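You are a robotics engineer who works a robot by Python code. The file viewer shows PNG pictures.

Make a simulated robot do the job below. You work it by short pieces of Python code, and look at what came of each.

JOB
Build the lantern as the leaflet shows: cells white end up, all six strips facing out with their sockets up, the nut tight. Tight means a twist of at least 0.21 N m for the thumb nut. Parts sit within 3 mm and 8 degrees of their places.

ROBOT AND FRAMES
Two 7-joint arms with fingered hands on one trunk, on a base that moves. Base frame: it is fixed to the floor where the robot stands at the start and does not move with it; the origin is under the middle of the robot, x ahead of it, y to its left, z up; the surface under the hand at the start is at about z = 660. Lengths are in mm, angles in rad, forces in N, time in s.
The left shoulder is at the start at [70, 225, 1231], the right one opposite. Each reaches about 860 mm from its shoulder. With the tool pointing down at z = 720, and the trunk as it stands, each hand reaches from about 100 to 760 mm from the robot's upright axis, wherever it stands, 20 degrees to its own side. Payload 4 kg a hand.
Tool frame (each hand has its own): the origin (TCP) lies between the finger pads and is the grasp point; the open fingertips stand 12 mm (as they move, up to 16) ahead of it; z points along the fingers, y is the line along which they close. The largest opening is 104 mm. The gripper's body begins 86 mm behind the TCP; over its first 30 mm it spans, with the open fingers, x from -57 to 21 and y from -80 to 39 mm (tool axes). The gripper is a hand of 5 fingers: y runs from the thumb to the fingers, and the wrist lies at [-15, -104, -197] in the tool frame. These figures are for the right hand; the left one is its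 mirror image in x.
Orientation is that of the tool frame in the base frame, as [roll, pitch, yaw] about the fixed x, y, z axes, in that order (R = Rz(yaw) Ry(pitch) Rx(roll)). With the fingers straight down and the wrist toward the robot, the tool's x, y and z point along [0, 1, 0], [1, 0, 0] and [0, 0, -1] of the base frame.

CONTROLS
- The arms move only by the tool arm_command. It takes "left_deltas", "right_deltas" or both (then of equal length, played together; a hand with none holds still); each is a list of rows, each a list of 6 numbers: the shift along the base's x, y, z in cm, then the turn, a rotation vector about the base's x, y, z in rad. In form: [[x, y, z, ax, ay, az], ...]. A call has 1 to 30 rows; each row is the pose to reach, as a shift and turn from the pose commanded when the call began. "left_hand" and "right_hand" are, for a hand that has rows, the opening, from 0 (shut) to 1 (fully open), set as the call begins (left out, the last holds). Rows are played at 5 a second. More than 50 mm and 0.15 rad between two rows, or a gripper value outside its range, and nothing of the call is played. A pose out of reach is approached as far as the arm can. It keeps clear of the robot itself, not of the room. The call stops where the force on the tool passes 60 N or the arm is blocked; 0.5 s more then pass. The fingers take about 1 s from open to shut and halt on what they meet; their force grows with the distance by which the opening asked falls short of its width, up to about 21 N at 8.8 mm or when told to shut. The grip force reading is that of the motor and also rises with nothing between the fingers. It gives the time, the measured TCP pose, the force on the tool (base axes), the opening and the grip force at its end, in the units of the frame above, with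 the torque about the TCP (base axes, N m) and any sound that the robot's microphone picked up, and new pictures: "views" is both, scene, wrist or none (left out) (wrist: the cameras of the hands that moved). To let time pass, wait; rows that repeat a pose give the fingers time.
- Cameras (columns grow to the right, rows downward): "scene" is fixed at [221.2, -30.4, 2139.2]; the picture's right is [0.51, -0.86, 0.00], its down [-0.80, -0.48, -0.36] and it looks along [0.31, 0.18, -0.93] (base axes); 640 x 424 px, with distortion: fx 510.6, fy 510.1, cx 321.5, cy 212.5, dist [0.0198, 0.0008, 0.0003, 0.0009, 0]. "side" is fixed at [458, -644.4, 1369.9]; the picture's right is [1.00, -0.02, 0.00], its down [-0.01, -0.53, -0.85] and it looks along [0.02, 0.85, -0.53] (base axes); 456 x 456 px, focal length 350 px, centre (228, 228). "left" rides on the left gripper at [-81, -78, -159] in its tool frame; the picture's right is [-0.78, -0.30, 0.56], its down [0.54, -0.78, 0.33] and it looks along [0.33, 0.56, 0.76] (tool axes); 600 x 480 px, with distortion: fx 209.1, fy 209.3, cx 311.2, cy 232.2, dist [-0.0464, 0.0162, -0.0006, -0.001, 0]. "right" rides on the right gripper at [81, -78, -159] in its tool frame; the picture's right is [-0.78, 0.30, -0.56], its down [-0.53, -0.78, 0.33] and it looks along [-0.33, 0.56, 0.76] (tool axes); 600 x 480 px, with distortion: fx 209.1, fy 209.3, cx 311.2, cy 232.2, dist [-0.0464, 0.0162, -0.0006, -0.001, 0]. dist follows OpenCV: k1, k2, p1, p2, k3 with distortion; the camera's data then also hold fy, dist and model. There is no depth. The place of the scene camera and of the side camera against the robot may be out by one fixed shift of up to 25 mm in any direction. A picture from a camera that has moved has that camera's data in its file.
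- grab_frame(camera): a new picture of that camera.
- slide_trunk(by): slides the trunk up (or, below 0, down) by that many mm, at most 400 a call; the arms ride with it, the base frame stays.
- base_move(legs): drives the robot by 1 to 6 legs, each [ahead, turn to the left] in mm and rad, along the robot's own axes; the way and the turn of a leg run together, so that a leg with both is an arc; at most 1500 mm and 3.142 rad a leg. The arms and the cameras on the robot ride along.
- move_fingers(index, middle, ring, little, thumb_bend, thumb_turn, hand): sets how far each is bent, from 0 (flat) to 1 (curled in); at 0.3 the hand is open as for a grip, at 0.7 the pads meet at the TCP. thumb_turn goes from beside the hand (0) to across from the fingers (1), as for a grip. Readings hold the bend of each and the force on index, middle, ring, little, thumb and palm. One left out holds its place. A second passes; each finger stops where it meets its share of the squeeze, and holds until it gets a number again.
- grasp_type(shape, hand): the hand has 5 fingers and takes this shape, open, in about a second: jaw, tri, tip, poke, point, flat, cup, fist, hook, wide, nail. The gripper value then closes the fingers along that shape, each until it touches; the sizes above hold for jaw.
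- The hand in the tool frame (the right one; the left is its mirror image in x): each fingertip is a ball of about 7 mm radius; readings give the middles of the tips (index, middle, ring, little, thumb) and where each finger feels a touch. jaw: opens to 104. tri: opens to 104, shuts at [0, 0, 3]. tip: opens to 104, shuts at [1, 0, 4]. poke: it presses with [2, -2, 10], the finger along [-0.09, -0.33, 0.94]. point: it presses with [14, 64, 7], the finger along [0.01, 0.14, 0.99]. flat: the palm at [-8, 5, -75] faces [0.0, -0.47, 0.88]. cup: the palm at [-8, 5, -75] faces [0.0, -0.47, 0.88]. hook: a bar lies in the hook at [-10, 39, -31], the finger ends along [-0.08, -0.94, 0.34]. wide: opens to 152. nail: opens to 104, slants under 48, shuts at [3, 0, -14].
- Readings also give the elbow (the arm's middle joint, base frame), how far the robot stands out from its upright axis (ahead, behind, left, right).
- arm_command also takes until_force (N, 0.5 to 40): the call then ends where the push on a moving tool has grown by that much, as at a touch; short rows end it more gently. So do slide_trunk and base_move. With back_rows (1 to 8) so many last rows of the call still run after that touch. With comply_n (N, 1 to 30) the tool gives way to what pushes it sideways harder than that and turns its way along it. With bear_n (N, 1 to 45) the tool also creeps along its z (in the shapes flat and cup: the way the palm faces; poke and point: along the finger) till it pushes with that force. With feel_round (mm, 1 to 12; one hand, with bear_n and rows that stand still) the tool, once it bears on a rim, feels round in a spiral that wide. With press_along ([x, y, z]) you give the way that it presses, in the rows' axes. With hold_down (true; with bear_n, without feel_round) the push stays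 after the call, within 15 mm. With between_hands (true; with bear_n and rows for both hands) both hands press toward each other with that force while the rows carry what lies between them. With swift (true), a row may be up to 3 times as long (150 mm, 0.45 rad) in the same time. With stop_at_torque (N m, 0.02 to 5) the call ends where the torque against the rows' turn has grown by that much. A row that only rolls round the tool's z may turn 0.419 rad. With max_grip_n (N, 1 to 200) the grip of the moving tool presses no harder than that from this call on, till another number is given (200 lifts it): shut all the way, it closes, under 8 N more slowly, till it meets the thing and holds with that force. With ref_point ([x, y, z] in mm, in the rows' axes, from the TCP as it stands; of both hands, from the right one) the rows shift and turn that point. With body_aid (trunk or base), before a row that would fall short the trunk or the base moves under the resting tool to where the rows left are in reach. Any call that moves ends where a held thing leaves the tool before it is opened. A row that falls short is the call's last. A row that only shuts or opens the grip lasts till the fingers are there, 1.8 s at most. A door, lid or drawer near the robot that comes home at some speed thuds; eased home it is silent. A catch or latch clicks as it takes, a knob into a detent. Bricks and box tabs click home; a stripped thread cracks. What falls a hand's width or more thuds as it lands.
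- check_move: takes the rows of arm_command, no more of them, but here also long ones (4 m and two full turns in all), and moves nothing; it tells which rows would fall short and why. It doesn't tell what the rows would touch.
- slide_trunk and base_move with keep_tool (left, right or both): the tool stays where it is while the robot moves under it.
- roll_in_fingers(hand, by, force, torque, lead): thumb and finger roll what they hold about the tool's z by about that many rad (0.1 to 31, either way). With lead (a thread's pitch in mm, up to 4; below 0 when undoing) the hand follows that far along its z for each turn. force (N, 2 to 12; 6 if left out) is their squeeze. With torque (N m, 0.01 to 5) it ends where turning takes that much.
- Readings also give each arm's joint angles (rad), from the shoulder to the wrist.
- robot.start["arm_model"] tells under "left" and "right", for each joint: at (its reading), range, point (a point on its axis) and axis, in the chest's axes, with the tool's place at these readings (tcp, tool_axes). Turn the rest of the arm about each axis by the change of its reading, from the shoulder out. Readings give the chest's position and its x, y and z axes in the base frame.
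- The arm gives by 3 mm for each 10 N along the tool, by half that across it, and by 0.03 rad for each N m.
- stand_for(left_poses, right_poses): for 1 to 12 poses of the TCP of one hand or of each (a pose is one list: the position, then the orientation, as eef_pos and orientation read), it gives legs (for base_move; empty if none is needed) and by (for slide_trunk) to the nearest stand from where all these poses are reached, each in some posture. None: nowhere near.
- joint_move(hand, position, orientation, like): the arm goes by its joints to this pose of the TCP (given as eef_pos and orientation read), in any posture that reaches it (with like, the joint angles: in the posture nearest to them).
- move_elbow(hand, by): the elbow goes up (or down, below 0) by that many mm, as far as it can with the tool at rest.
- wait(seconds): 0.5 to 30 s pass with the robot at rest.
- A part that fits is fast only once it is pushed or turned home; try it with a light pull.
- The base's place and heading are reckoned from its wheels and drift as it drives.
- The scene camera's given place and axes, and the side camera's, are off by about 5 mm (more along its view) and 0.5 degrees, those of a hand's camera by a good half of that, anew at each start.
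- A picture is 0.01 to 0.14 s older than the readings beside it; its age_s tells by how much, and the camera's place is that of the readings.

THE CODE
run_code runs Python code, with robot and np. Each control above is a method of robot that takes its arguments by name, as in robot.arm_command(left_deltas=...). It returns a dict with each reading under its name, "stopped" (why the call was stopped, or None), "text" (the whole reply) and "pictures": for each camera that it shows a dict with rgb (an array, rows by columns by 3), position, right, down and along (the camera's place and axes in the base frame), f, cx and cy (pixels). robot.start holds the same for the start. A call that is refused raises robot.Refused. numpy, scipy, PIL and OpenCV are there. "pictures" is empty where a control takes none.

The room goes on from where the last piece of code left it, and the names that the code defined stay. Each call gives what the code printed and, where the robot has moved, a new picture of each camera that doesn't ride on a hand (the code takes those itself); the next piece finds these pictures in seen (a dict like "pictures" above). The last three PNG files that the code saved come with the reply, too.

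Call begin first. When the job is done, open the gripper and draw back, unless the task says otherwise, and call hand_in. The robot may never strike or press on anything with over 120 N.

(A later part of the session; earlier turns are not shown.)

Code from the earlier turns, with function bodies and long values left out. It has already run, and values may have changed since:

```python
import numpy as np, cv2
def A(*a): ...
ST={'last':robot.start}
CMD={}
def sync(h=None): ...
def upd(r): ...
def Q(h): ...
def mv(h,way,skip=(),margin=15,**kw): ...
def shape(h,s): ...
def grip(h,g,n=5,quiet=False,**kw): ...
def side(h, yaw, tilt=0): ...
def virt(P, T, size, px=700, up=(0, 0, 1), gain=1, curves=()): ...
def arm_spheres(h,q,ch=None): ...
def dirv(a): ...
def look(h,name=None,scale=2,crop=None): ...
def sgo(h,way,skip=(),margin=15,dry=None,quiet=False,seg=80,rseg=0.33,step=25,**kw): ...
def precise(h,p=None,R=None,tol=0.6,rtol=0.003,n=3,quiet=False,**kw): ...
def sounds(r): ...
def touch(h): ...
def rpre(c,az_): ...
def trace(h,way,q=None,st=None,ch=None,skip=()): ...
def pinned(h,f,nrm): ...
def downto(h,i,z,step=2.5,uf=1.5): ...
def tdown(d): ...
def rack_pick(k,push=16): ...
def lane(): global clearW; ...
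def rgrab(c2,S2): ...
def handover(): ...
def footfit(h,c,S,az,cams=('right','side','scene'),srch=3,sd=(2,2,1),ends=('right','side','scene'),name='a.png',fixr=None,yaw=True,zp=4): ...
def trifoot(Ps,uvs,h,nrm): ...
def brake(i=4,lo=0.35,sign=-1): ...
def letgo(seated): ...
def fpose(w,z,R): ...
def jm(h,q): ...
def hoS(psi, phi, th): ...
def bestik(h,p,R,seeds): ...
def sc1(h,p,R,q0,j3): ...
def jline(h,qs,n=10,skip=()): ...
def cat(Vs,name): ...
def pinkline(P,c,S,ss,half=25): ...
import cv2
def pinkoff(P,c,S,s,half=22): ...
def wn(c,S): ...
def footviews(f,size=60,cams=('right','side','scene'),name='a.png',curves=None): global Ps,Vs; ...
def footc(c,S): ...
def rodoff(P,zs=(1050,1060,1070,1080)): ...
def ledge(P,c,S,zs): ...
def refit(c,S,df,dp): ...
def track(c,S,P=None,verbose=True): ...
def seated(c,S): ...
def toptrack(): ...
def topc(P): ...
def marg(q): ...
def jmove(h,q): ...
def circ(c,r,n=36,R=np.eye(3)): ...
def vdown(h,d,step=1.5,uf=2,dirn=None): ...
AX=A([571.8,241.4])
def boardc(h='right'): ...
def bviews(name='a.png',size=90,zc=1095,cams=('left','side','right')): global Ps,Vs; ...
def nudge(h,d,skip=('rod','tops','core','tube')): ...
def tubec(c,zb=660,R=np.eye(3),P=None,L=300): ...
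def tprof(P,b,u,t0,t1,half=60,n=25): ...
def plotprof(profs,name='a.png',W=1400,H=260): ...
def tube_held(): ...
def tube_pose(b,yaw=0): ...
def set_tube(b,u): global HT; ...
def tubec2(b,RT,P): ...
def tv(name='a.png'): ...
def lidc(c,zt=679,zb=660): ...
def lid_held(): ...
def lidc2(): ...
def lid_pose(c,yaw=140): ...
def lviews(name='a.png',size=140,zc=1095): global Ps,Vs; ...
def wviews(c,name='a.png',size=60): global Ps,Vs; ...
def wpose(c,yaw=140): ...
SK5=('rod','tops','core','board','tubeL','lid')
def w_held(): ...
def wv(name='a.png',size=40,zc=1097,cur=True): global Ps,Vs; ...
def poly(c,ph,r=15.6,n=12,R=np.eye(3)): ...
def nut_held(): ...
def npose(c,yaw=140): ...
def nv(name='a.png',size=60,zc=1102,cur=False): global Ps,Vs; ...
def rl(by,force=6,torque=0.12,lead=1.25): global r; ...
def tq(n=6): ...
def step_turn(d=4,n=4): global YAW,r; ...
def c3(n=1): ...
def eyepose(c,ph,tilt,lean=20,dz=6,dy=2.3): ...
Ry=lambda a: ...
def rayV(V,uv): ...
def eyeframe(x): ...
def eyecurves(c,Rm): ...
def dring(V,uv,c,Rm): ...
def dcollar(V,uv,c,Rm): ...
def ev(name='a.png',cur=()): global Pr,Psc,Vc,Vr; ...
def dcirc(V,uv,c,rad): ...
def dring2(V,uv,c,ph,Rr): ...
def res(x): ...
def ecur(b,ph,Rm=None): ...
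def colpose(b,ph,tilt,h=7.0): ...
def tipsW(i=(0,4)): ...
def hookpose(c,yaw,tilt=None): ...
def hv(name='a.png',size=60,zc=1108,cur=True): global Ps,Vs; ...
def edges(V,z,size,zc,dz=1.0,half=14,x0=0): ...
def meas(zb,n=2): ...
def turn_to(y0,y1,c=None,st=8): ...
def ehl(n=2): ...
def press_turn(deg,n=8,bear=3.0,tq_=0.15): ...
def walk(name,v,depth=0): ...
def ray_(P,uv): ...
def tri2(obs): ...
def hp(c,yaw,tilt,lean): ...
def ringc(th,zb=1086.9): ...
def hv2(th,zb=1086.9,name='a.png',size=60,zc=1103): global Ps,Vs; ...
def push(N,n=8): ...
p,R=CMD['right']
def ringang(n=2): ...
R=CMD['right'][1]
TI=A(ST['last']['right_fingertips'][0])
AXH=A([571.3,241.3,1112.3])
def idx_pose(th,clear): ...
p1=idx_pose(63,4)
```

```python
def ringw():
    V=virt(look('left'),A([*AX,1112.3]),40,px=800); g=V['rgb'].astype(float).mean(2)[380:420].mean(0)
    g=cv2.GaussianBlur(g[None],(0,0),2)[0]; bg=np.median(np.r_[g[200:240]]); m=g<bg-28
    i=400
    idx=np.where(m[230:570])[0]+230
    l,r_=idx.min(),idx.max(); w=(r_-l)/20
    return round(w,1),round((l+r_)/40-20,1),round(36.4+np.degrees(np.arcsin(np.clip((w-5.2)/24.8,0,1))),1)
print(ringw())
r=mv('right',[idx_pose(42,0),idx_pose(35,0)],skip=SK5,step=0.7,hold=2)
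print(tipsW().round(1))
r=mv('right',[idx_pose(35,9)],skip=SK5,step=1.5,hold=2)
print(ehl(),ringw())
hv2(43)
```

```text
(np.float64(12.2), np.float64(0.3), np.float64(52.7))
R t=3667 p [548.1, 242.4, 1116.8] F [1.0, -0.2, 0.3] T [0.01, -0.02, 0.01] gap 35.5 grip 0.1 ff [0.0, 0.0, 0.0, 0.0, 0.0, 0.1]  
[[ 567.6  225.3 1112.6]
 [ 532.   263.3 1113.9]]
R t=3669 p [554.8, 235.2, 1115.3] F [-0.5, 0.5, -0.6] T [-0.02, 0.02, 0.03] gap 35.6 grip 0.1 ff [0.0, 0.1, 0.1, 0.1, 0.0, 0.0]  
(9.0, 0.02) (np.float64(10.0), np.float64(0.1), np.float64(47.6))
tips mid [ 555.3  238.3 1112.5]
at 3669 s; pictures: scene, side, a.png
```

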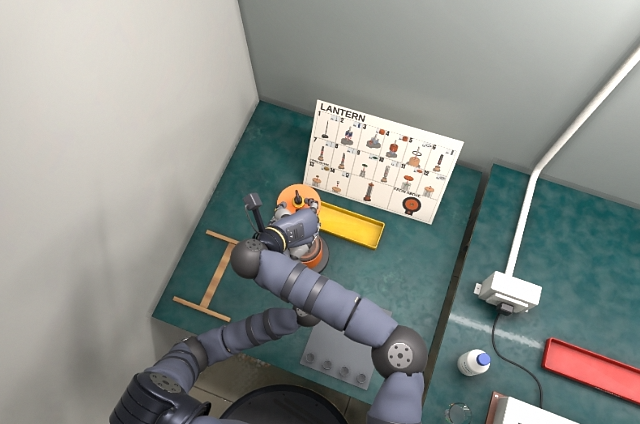

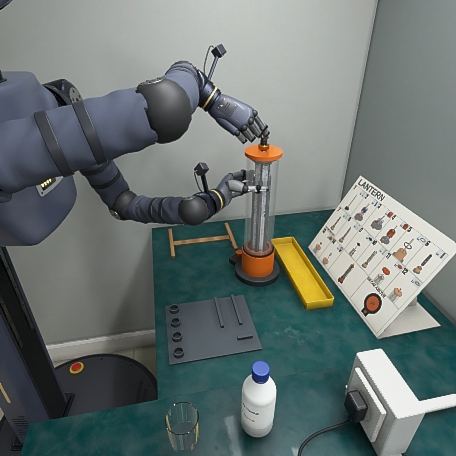

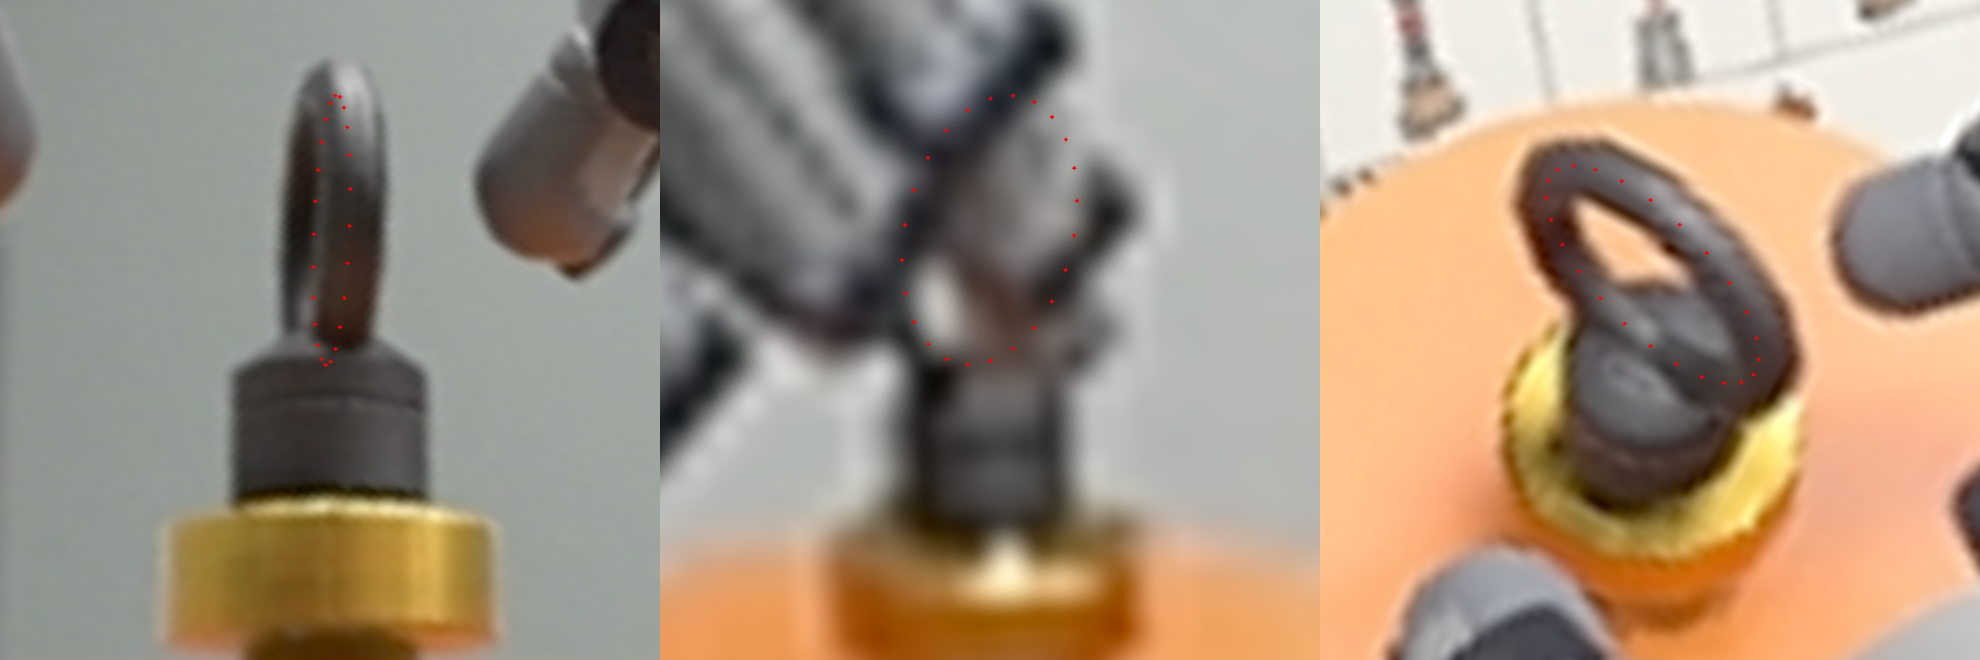

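```python
sync('right'); p,R=CMD['right']
mv('right',[(p+A(-8,-6,8),R),(p+A(-10,-8,55),R)],skip=SK5,step=6)
RP=side('right',105,75)
sgo('right',[(A([571,241,1175.]),RP)],skip=SK5,step=12,rseg=0.2)
shape('right','poke'); r=upd(robot.wait(seconds=0.5)); print(touch('right')[1],r['right_bend'])
TI=A(r['right_fingertips'][0])
pk=lambda c:(A(c)-RP@TI,RP)
precise('right',*pk([571.3,241.3,1128+7+8]),skip=SK5,tol=0.5)
print(tipsW((0,1,4)).round(1))
hv2(43,zc=1120,size=80)
```

```text
R t=3671 p [543.7, 226.9, 1168.3] F [-1.4, 0.8, -0.1] T [-0.02, -0.04, 0.0] gap 36.1 grip 0.0 ff [0.1, 0.0, 0.0, 0.1, 0.0, 0.1]  
R t=3677 p [570.4, 239.7, 1173.7] F [-0.8, -0.7, -0.6] T [0.02, -0.01, -0.01] gap 36.1 grip 0.1 ff [0.0, 0.0, 0.1, 0.0, 0.1, 0.0]  
  q [ 1.906 -0.232 -1.464  0.956  1.414 -1.223  1.096] elbow [367.6, -131.2, 1293.2] out [622.0, 270.0, 374.0, 308.0] chest z 1186.7 clear (np.float64(70.55870684057369), 'rod')
[[3.2, -3.0, 2.2], [-9.0, -2.2, -42.7], [-25.2, -6.3, -54.5], [-38.1, -9.1, -61.5], [16.4, -0.8, -37.3]] [0.72, 0.91, 0.95, 0.96, 1.0, 0.85]
precise right 2 [ 575.1  238.5 1144.3] err [-0.71 -0.44  1.5 ] [-0.3  -0.    0.21]
[[ 572.7  240.6 1143.6]
 [ 576.1  217.4 1189.1]
 [ 572.2  232.6 1187. ]]
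tips mid [ 573.   238.8 1141.4]
at 3682 s; pictures: scene, side, a.png
```

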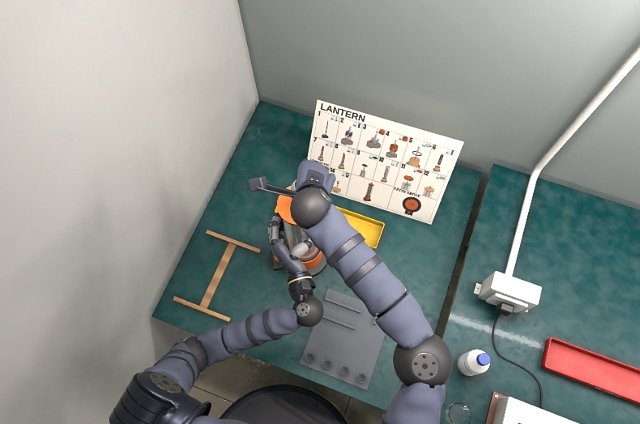

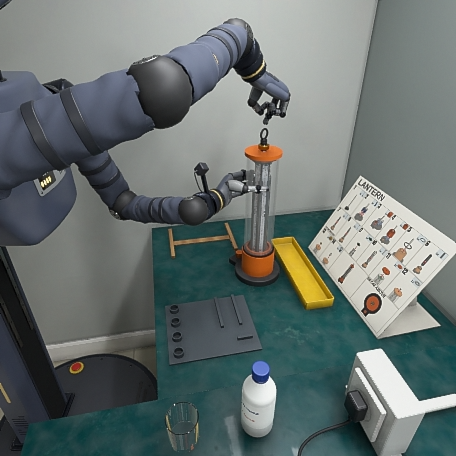

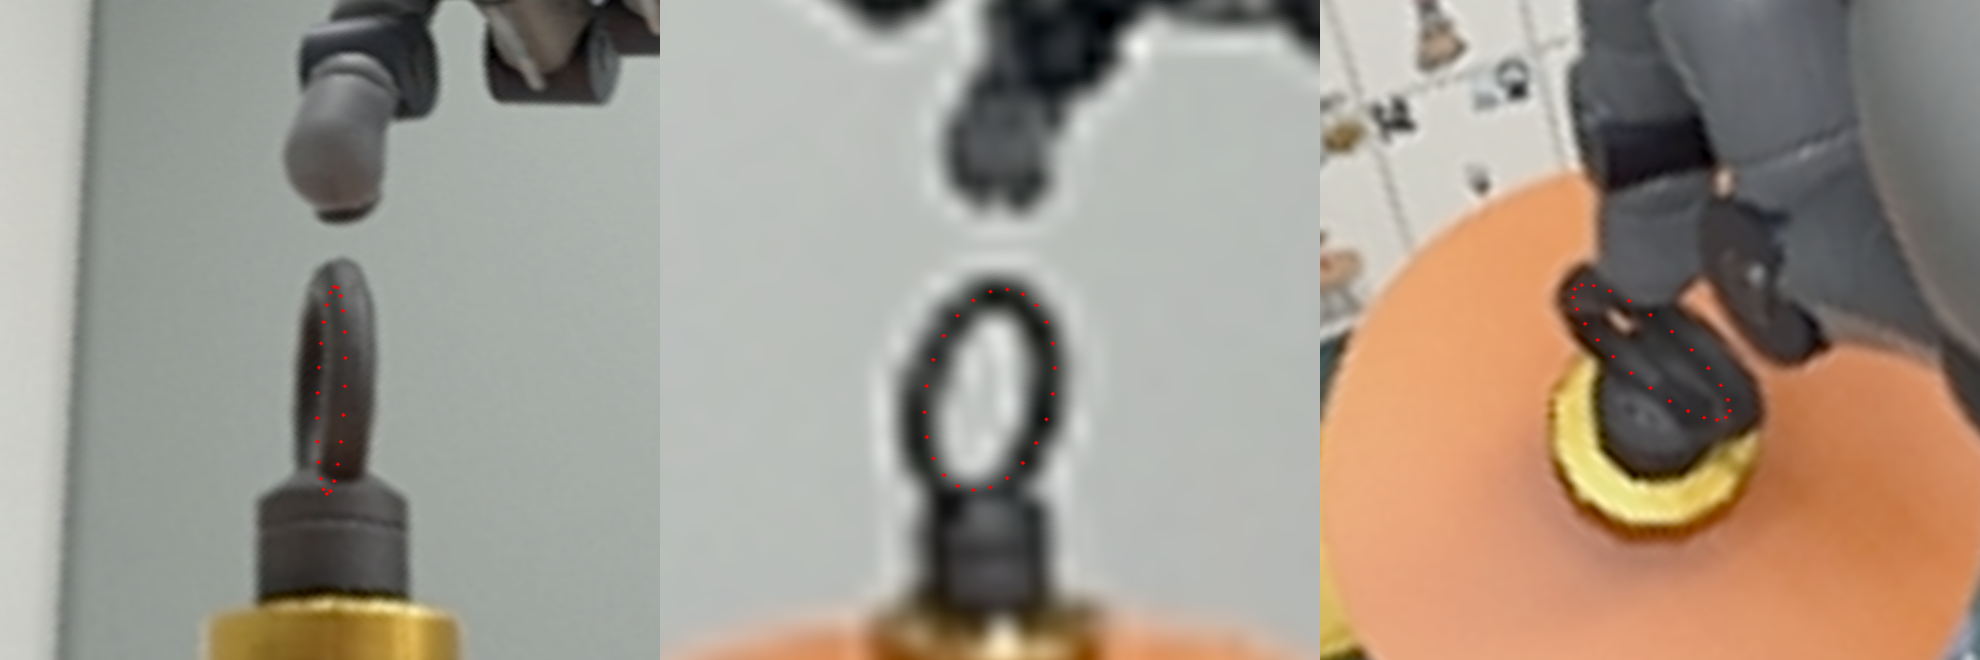

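```python
precise('right',*pk([570.8,241.0,1128+7+3.5]),skip=SK5,tol=0.5)
r=vdown('right',7,step=0.5,uf=1.5)
print(touch('right')[2],ehl(),ringw())
def push(N,n=8):
    sync('right')
    r=robot.arm_command(right_deltas=[[0,0,0,0,0,0]]*n,bear_n=N,press_along=[0,0,-1]); upd(r); sync('right')
    print(N,tipsW((0,)).round(1),r.get('right_mean force'),r['right_ft_force'],r['right_finger forces'],r.get('right_touch'),r['stopped'],sounds(r),ehl(),ringw())
    return r
r=push(4)
hv2(43,zc=1112,size=70,name='b.png')
F=A(r['right_ft_force'])
if np.linalg.norm(F[:2])<2.5 and ehl()[0]>7.3:
    r=push(8)
hv2(43,zc=1112,size=70)
```

```text
precise right 2 [ 574.6  238.2 1139.8] err [ 0.52 -0.27 -0.59] [-0.33 -0.08 -0.28]
vdown [ 574.1  238.1 1136.6] F [-0.1, -0.2, 0.9] ff [0.1, 0.1, 0.1, 0.0, 0.0, 0.0] stopped in row 9 (right hand): the force on the tool changed by as much as was asked; the commanded pose now lies on the row's line, as far along as the tool got []
[None, None, None, None, [-6.8, -26.2, 10.5]] (8.93, 0.01) (np.float64(10.0), np.float64(0.2), np.float64(47.6))
4 [[ 573.5  240.3 1133.8]] [0.07, 0.17, 2.94] [-0.4, -0.2, 4.7] [0.1, 0.0, 0.0, 0.0, 0.0, 0.0] None None [] (8.45, 0.0) (np.float64(10.5), np.float64(-0.8), np.float64(48.7))
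tips mid [ 573.5  238.2 1130.8]
Traceback (most recent call last):
  File "code649", line 13, in <module>
    r=push(8)
  File "code649", line 7, in push
    print(N,tipsW((0,)).round(1),r.get('right_mean force'),r['right_ft_force'],r['right_finger forces'],r.get('right_touch'),r['stopped'],sounds(r),ehl(),ringw())
                                                                                                                                                          ~~~~~^^
  File "code647", line 6, in ringw
    l,r_=idx.min(),idx.max(); w=(r_-l)/20
         ~~~~~~~^^
ValueError: zero-size array to reduction operation minimum which has no identity
at 3691 s; pictures: scene, side, b.png
```

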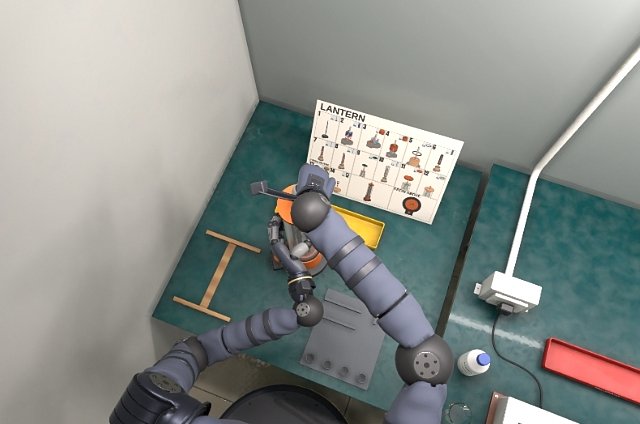

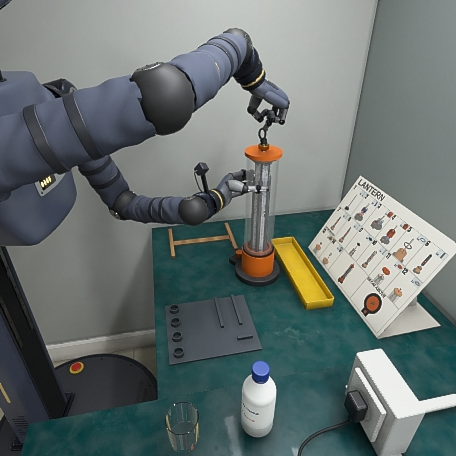

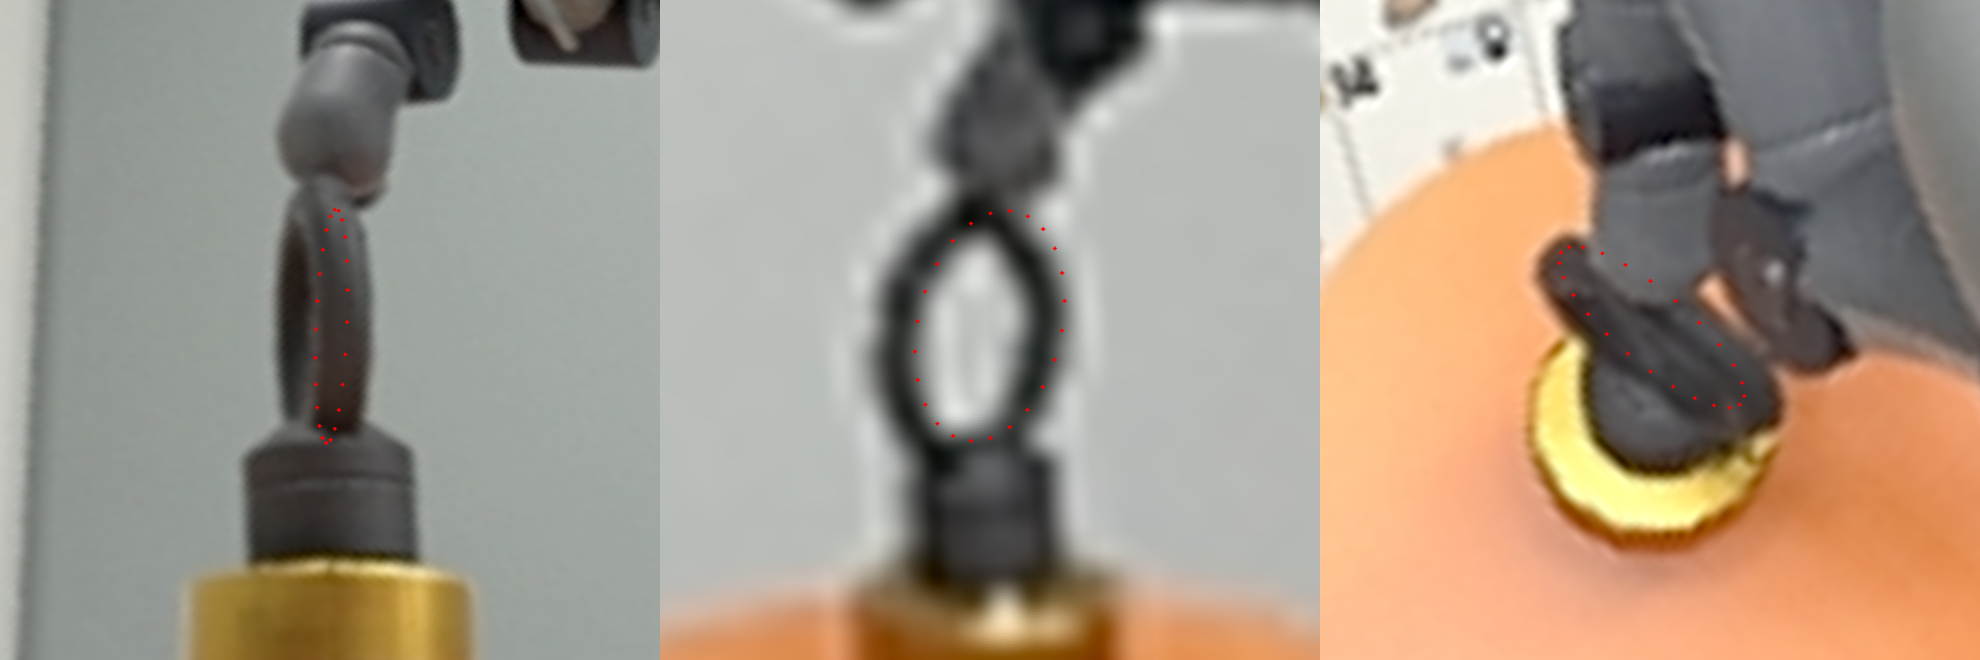

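```python
L=ST['last']; print(L['right_ft_force'],L.get('right_mean force'),L['right_eef_pos'],L['stopped'],sounds(L))
hv2(43,zc=1112,size=70); print(ehl())
```

```text
[1.1, -0.5, 0.8] [0.58, 0.57, 4.51] [574.3, 236.6, 1127.1] None []
tips mid [ 573.3  237.9 1122.9]
(9.15, 0.02)
at 3691 s; pictures: a.png
```

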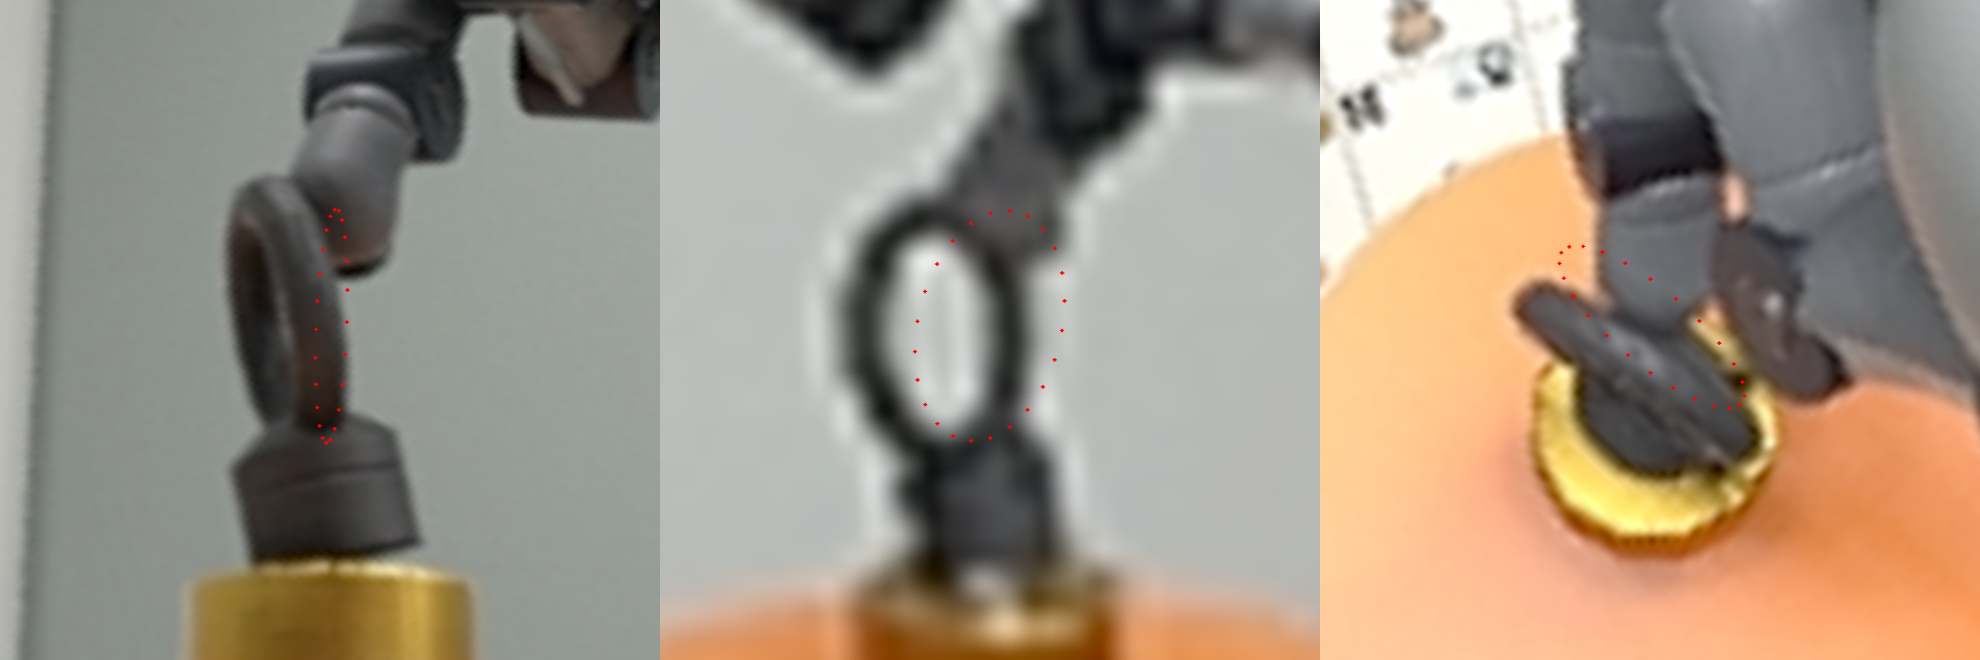

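```python
sync('right'); p,R=CMD['right']
r=mv('right',[(p+A(6,-5,2),R),(p+A(9,-7,22),R)],skip=SK5,step=1.2,hold=2)
r=upd(robot.wait(seconds=1.0)); print(sounds(r))
hv2(43,zc=1112,size=70); print(ehl(),ringw())
```

```text
R t=3696 p [584.4, 229.5, 1148.2] F [-0.3, 0.2, 0.4] T [-0.02, -0.03, 0.03] gap 0.0 grip 0.0 ff [0.1, 0.0, 0.0, 0.0, 0.0, 0.0]  
[]
tips mid [ 583.   231.  1144.4]
(9.01, 0.01) (np.float64(9.5), np.float64(-3.8), np.float64(46.4))
at 3698 s; pictures: scene, side, a.png
```

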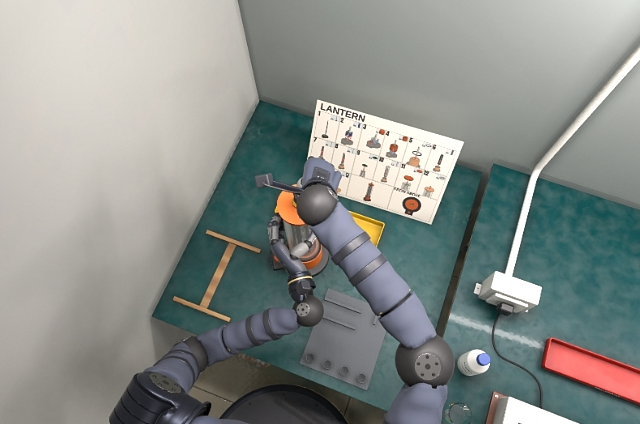

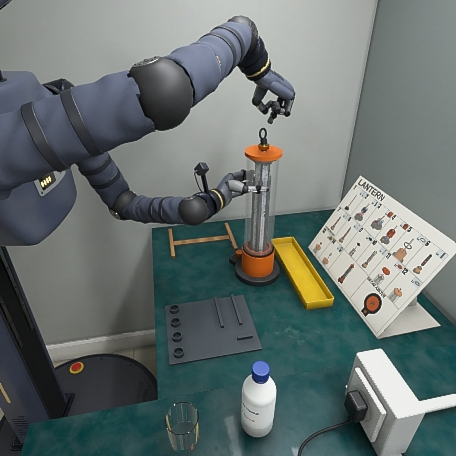

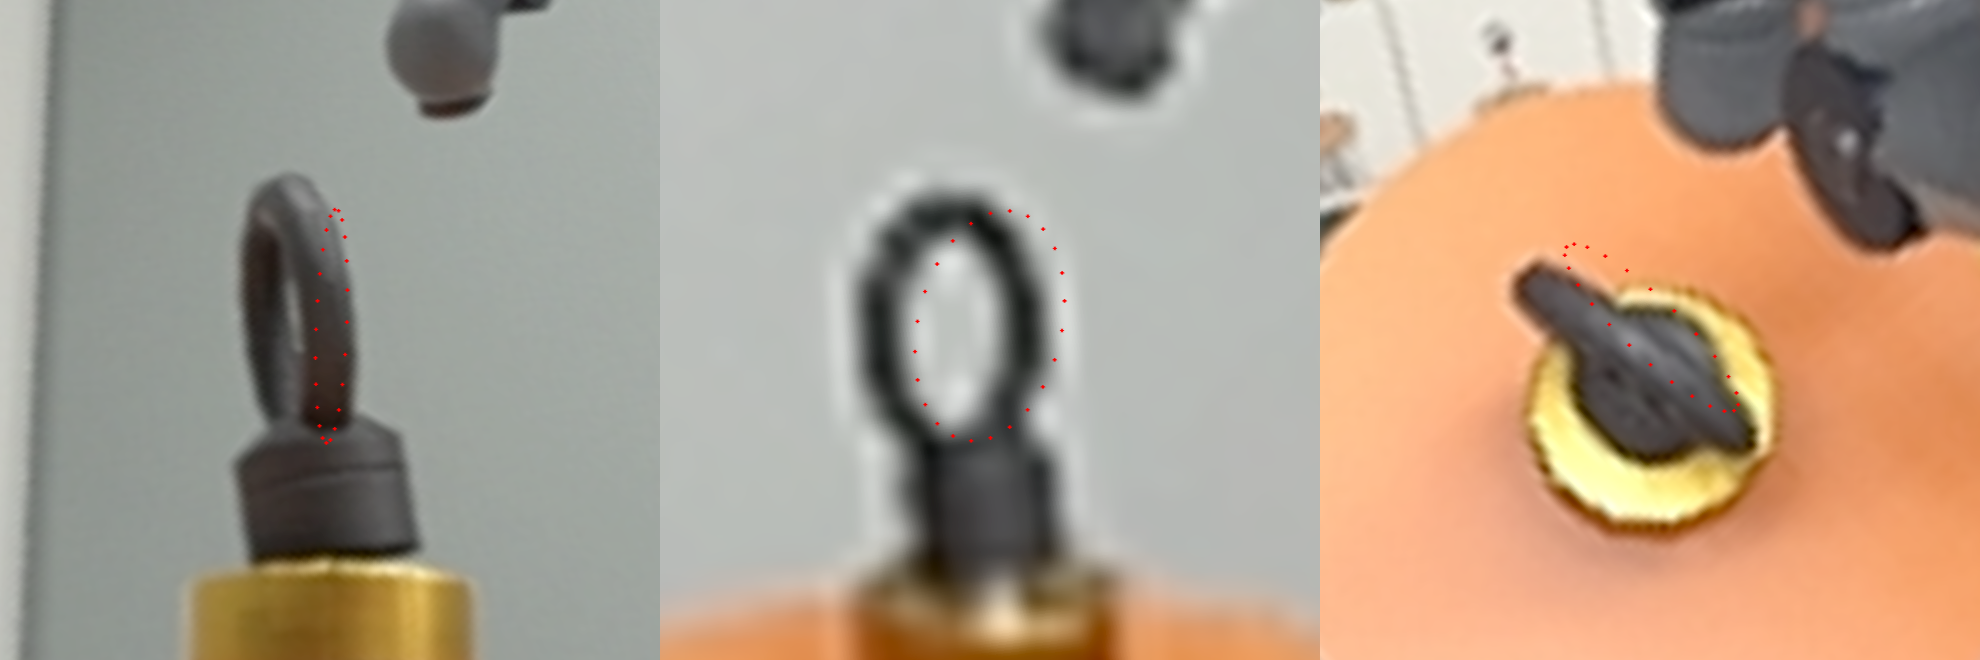

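```python
sync('right'); p,R=CMD['right']
mv('right',[(p+A(10,-15,25),R)],skip=SK5,step=8)
shape('right','tip'); r=grip('right',0.5,max_grip_n=20)
CN=A([571.5,241.3,1080.6])
def tnp(yaw,tilt=52,back=0,c=None):
    Rr=side('right',yaw,tilt); return (CN if c is None else A(c))-Rr@A([0.3,0,3.6+back]),Rr
way=[(tnp(125,back=75)[0]+A(0,0,15),tnp(125)[1]),tnp(125,back=45)]
d=sgo('right',way,skip=SK5,dry=(Q('right'),CMD['right'],None))
d=sgo('right',[tnp(125)],skip=SK5,dry=d[:3])
S=arm_spheres('right',d[0])[0]
rr=np.hypot(S[:,0]-AX[0],S[:,1]-AX[1]); dl=np.hypot(np.maximum(rr-50,0),np.maximum(S[:,2]-1069.3,0))-S[:,3]; print('lid clearance',np.sort(dl)[:6].round(1))
RC=ringc(45); print('ring clearance',np.sort((np.linalg.norm(S[:,None,:3]-RC[None],axis=2).min(1)-S[:,3]-3))[:5].round(1))
sgo('right',way,skip=SK5,step=10,rseg=0.2)
hv2(43,zc=1105,size=110)
```

```text
R t=3699 p [593.8, 215.4, 1174.4] F [-0.2, -0.9, 0.9] T [0.02, -0.04, 0.01] gap 0.0 grip 0.0 ff [0.0, 0.1, 0.1, 0.0, 0.0, 0.1]  
R t=3702 p [594.1, 215.0, 1174.5] F [0.1, -0.4, 0.5] T [0.0, 0.0, 0.04] gap 51.5 grip 0.0 ff [0.0, 0.0, 0.0, 0.1, 0.0, 0.0]  
dry [ 589.  217. 1119.] (119.5, 'arm') 0.0 elbow moves [] [ 1.56 -0.03 -1.25  0.99  1.66 -0.98  0.56] elbow [ 400. -194. 1189.] arm/body 186 216
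dry [ 573.  239. 1083.] (86.4, 'arm') 0 elbow moves [] [ 1.5  -0.06 -1.3   1.03  1.6  -0.91  0.62] elbow [ 398. -186. 1171.] arm/body 185 214
lid clearance [ 2.8  3.6  8.  12.8 13.9 15.7]
ring clearance [20.2 22.9 23.1 23.9 24.2]
R t=3706 p [586.9, 216.6, 1119.9] F [0.0, -1.2, -0.3] T [0.0, 0.01, -0.01] gap 51.2 grip 0.0 ff [0.1, 0.0, 0.0, 0.1, 0.0, 0.1]  
  q [ 1.623 -0.017 -1.372  0.99   1.794 -0.915  0.55 ] elbow [398.9, -201.0, 1209.8] out [666.0, 270.0, 374.0, 308.0] chest z 1187.2 clear (np.float64(35.01865286715994), 'rod')
tips mid [ 585.1  218.1 1116.8]
at 3706 s; pictures: scene, side, a.png
```

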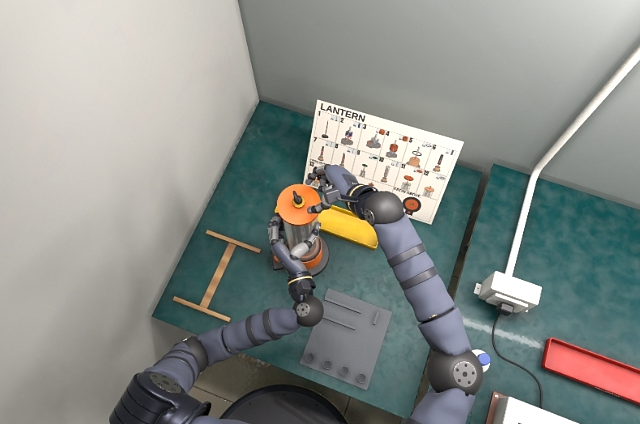

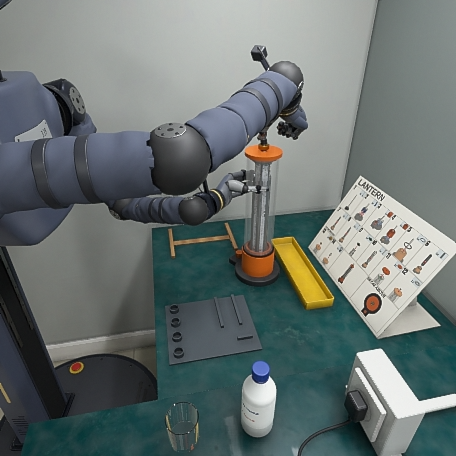

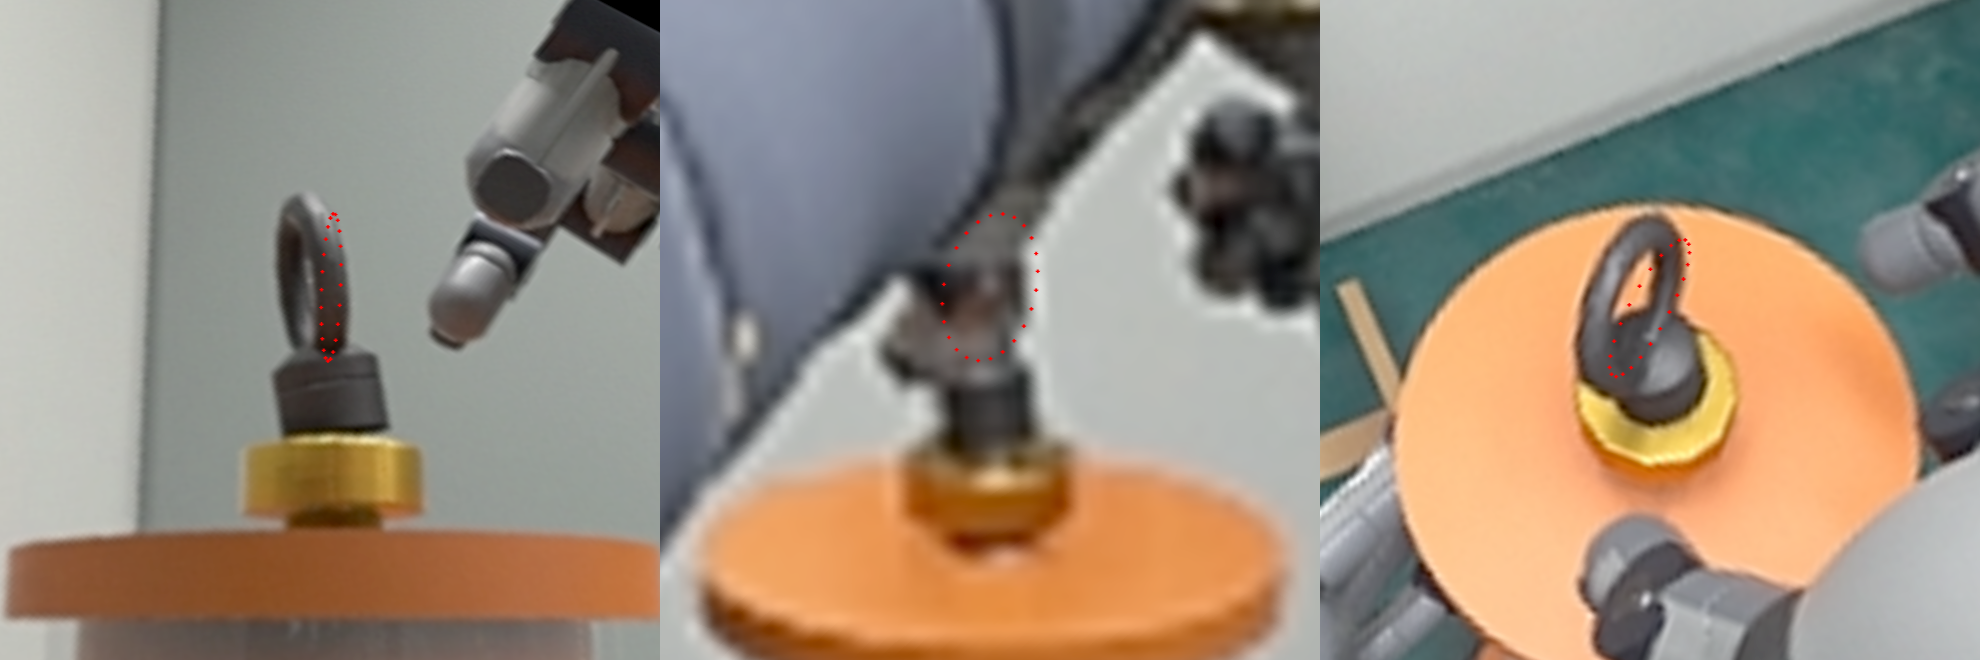

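```python
r=mv('right',[tnp(125,back=15)],skip=SK5,step=6)
precise('right',*tnp(125,back=15),skip=SK5,tol=0.7,n=2)
r=mv('right',[tnp(125)],skip=SK5,step=3,until_force=2)
precise('right',*tnp(125),skip=SK5,tol=0.5)
for v in (0.33,0.27,0.23):
    r=grip('right',v); print(v,r['right_finger_gap'],r['right_fingertips'][0],r['right_fingertips'][4],r.get('right_touch'))
print([np.round(x,3) for x in tq(2)],ST['last']['right_finger forces'])
hv2(43,zc=1100,size=80)
```

```text
R t=3707 p [578.4, 232.5, 1096.0] F [-0.2, -0.5, -0.3] T [0.0, -0.04, 0.0] gap 51.2 grip 0.1 ff [0.0, 0.0, 0.0, 0.0, 0.0, 0.0]  
precise right 1 [ 578.2  231.7 1095.1] err [-0.57  0.49 -0.2 ] [-0.01  0.35 -0.34]
R t=3710 p [572.3, 238.6, 1083.4] F [0.1, -0.6, -0.3] T [0.03, 0.0, 0.0] gap 51.2 grip 0.1 ff [0.0, 0.0, 0.0, 0.1, 0.1, 0.0]  
precise right 2 [ 572.9  239.3 1083.3] err [0.09 1.12 1.63] [-0.04  0.42 -0.31]
R t=3714 p [572.8, 240.7, 1085.0] F [-0.2, 0.1, 0.0] T [0.03, 0.01, 0.0] gap 33.9 grip 0.0 ff [0.1, 0.0, 0.0, 0.0, 0.0, 0.0]  
0.33 33.9 [1.0, 25.6, 4.0] [-0.7, -24.5, 3.3] None
R t=3717 p [572.4, 241.3, 1085.5] F [-1.8, 2.0, -0.8] T [0.04, -0.02, 0.02] gap 30.5 grip 6.5 ff [0.1, 0.1, 0.0, 0.0, 0.0, 0.0]  
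0.27 30.5 [-0.2, 22.9, 2.8] [-0.7, -20.6, 2.9] None
R t=3719 p [571.9, 241.5, 1085.3] F [-3.7, 2.5, -0.5] T [0.04, 0.02, 0.05] gap 27.9 grip 9.8 ff [0.1, 0.0, 0.1, 0.0, 0.0, 0.0]  
0.23 27.9 [1.4, 21.4, 4.6] [1.1, -19.6, 2.5] None
[array([0.005, 0.005, 0.015]), array([-3.425,  2.615,  0.33 ]), array([ 0.01 , -0.005, -0.1  ]), array([ 1.095, -0.385,  0.125]), array([0.005, 0.005, 0.005])] [0.0, 0.0, 0.0, 0.0, 0.1, 0.0]
tips mid [ 568.7  242.3 1081.2]
at 3720 s; pictures: scene, side, a.png
```

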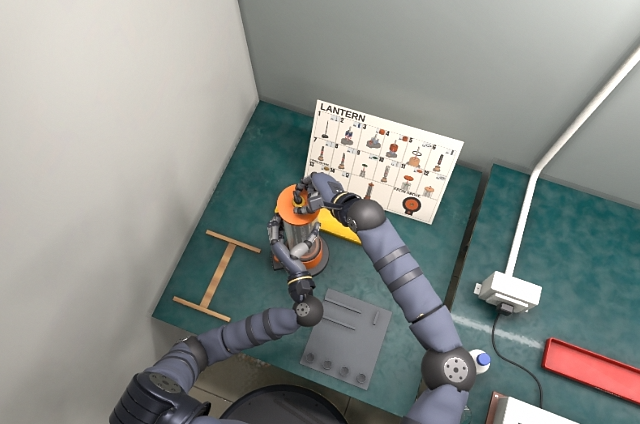

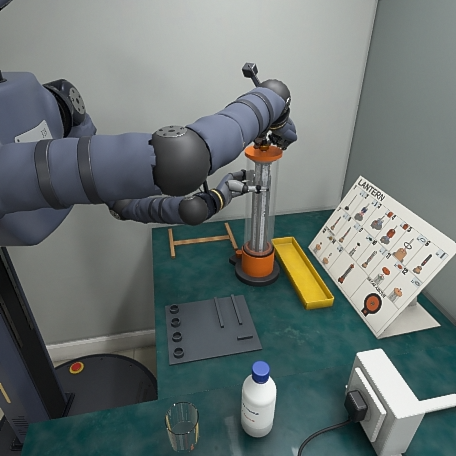

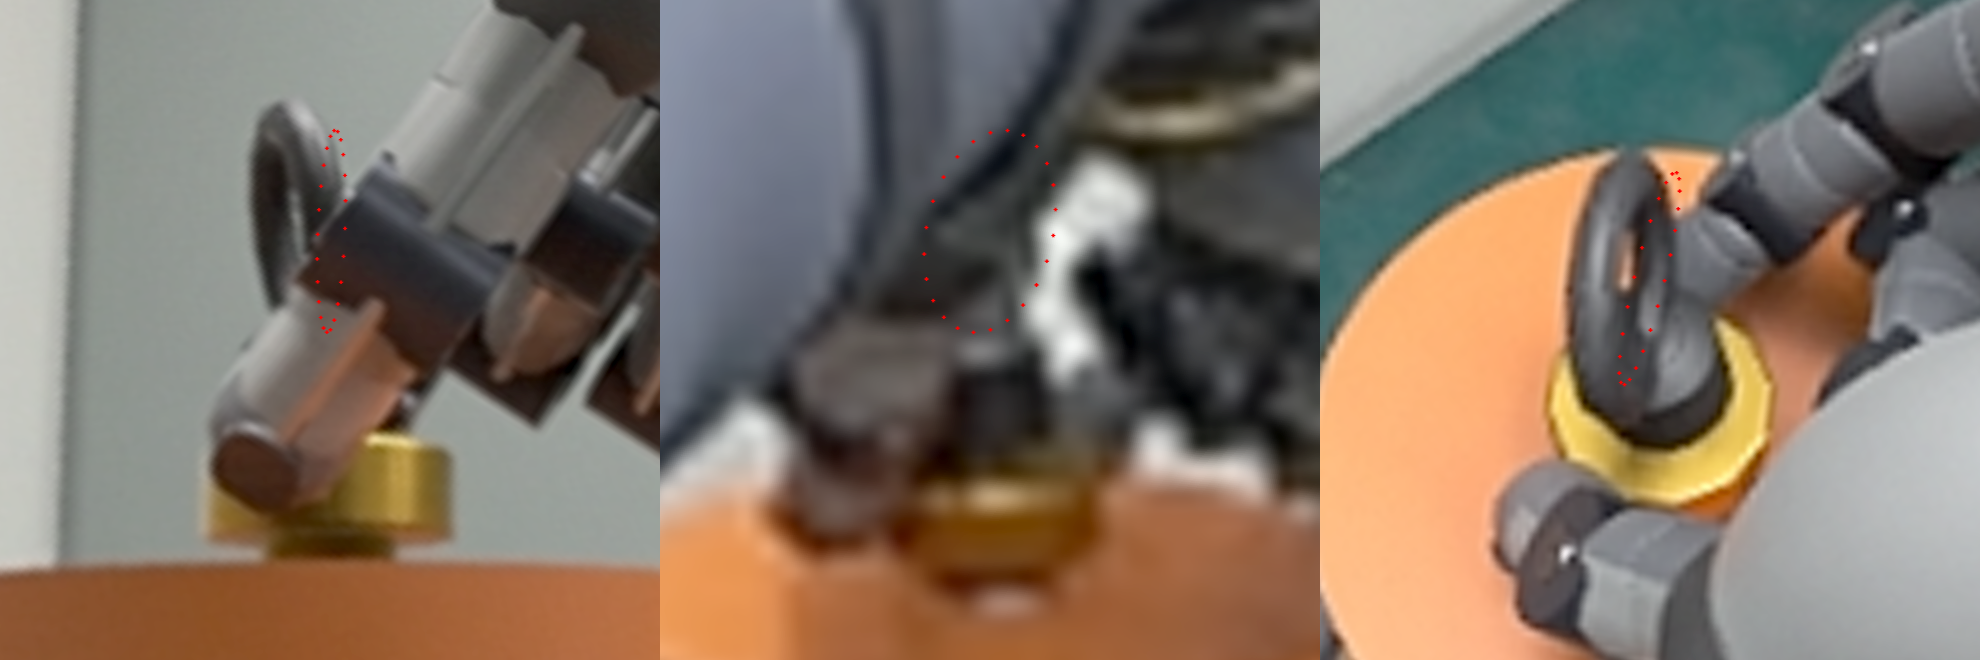

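```python
r=grip('right',0.36); sync('right')
CN=A([572.3,240.2,1079.8])
precise('right',*tnp(125),skip=SK5,tol=0.5,n=4)
r=grip('right',0.30); r=grip('right',0.265)
T,F,TL_,FL,sd=tq(2); print(F,FL,ST['last']['right_finger forces'],ST['last']['right_finger_force'],ST['last']['right_finger_gap'])
if np.linalg.norm(F[:2])<1.6:
    r=grip('left',0.95)
    T,F,TL_,FL,sd=tq(2); print(F,FL,ST['last']['right_finger forces'],ST['last']['right_finger_force'],ST['last']['right_finger_gap'],ST['last']['left_finger forces'])
hv2(43,zc=1100,size=80)
```

```text
R t=3722 p [571.1, 240.6, 1084.6] F [0.5, 0.7, 0.6] T [0.0, 0.04, -0.02] gap 37.9 grip 0.0 ff [0.0, 0.0, 0.1, 0.0, 0.1, 0.0]  
precise right 3 [ 573.7  238.2 1082.5] err [ 0.58  0.65 -0.01] [-0.11 -0.16 -0.02]
R t=3728 p [574.1, 238.4, 1082.5] F [-0.4, -0.9, -0.2] T [0.02, -0.03, -0.01] gap 34.8 grip 0.0 ff [0.0, 0.1, 0.1, 0.0, 0.0, 0.0]  
R t=3730 p [573.8, 239.0, 1082.7] F [-1.5, -0.8, 0.5] T [0.0, 0.0, 0.03] gap 29.1 grip 4.8 ff [0.1, 0.0, 0.0, 0.0, 0.0, 0.0]  
[-0.19  -0.85   1.165] [ 0.375  1.21  -0.06 ] [0.0, 0.1, 0.0, 0.0, 0.0, 0.0] 4.8 29.4
L t=3734 p [567.4, 243.4, 980.8] F [-0.3, -1.0, 0.3] T [0.04, 0.0, 0.02] gap 97.4 grip 0.0 ff [0.0, 0.1, 0.0, 0.1, 0.1, 0.0]  
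[-0.41  -1.305  0.35 ] [-0.205  0.18  -0.145] [1.6, 0.0, 0.0, 0.0, 2.7, 0.1] 0.9 27.7 [0.1, 0.1, 0.0, 0.1, 0.1, 0.1]
tips mid [ 571.5  239.5 1079.1]
at 3735 s; pictures: scene, side, a.png
```

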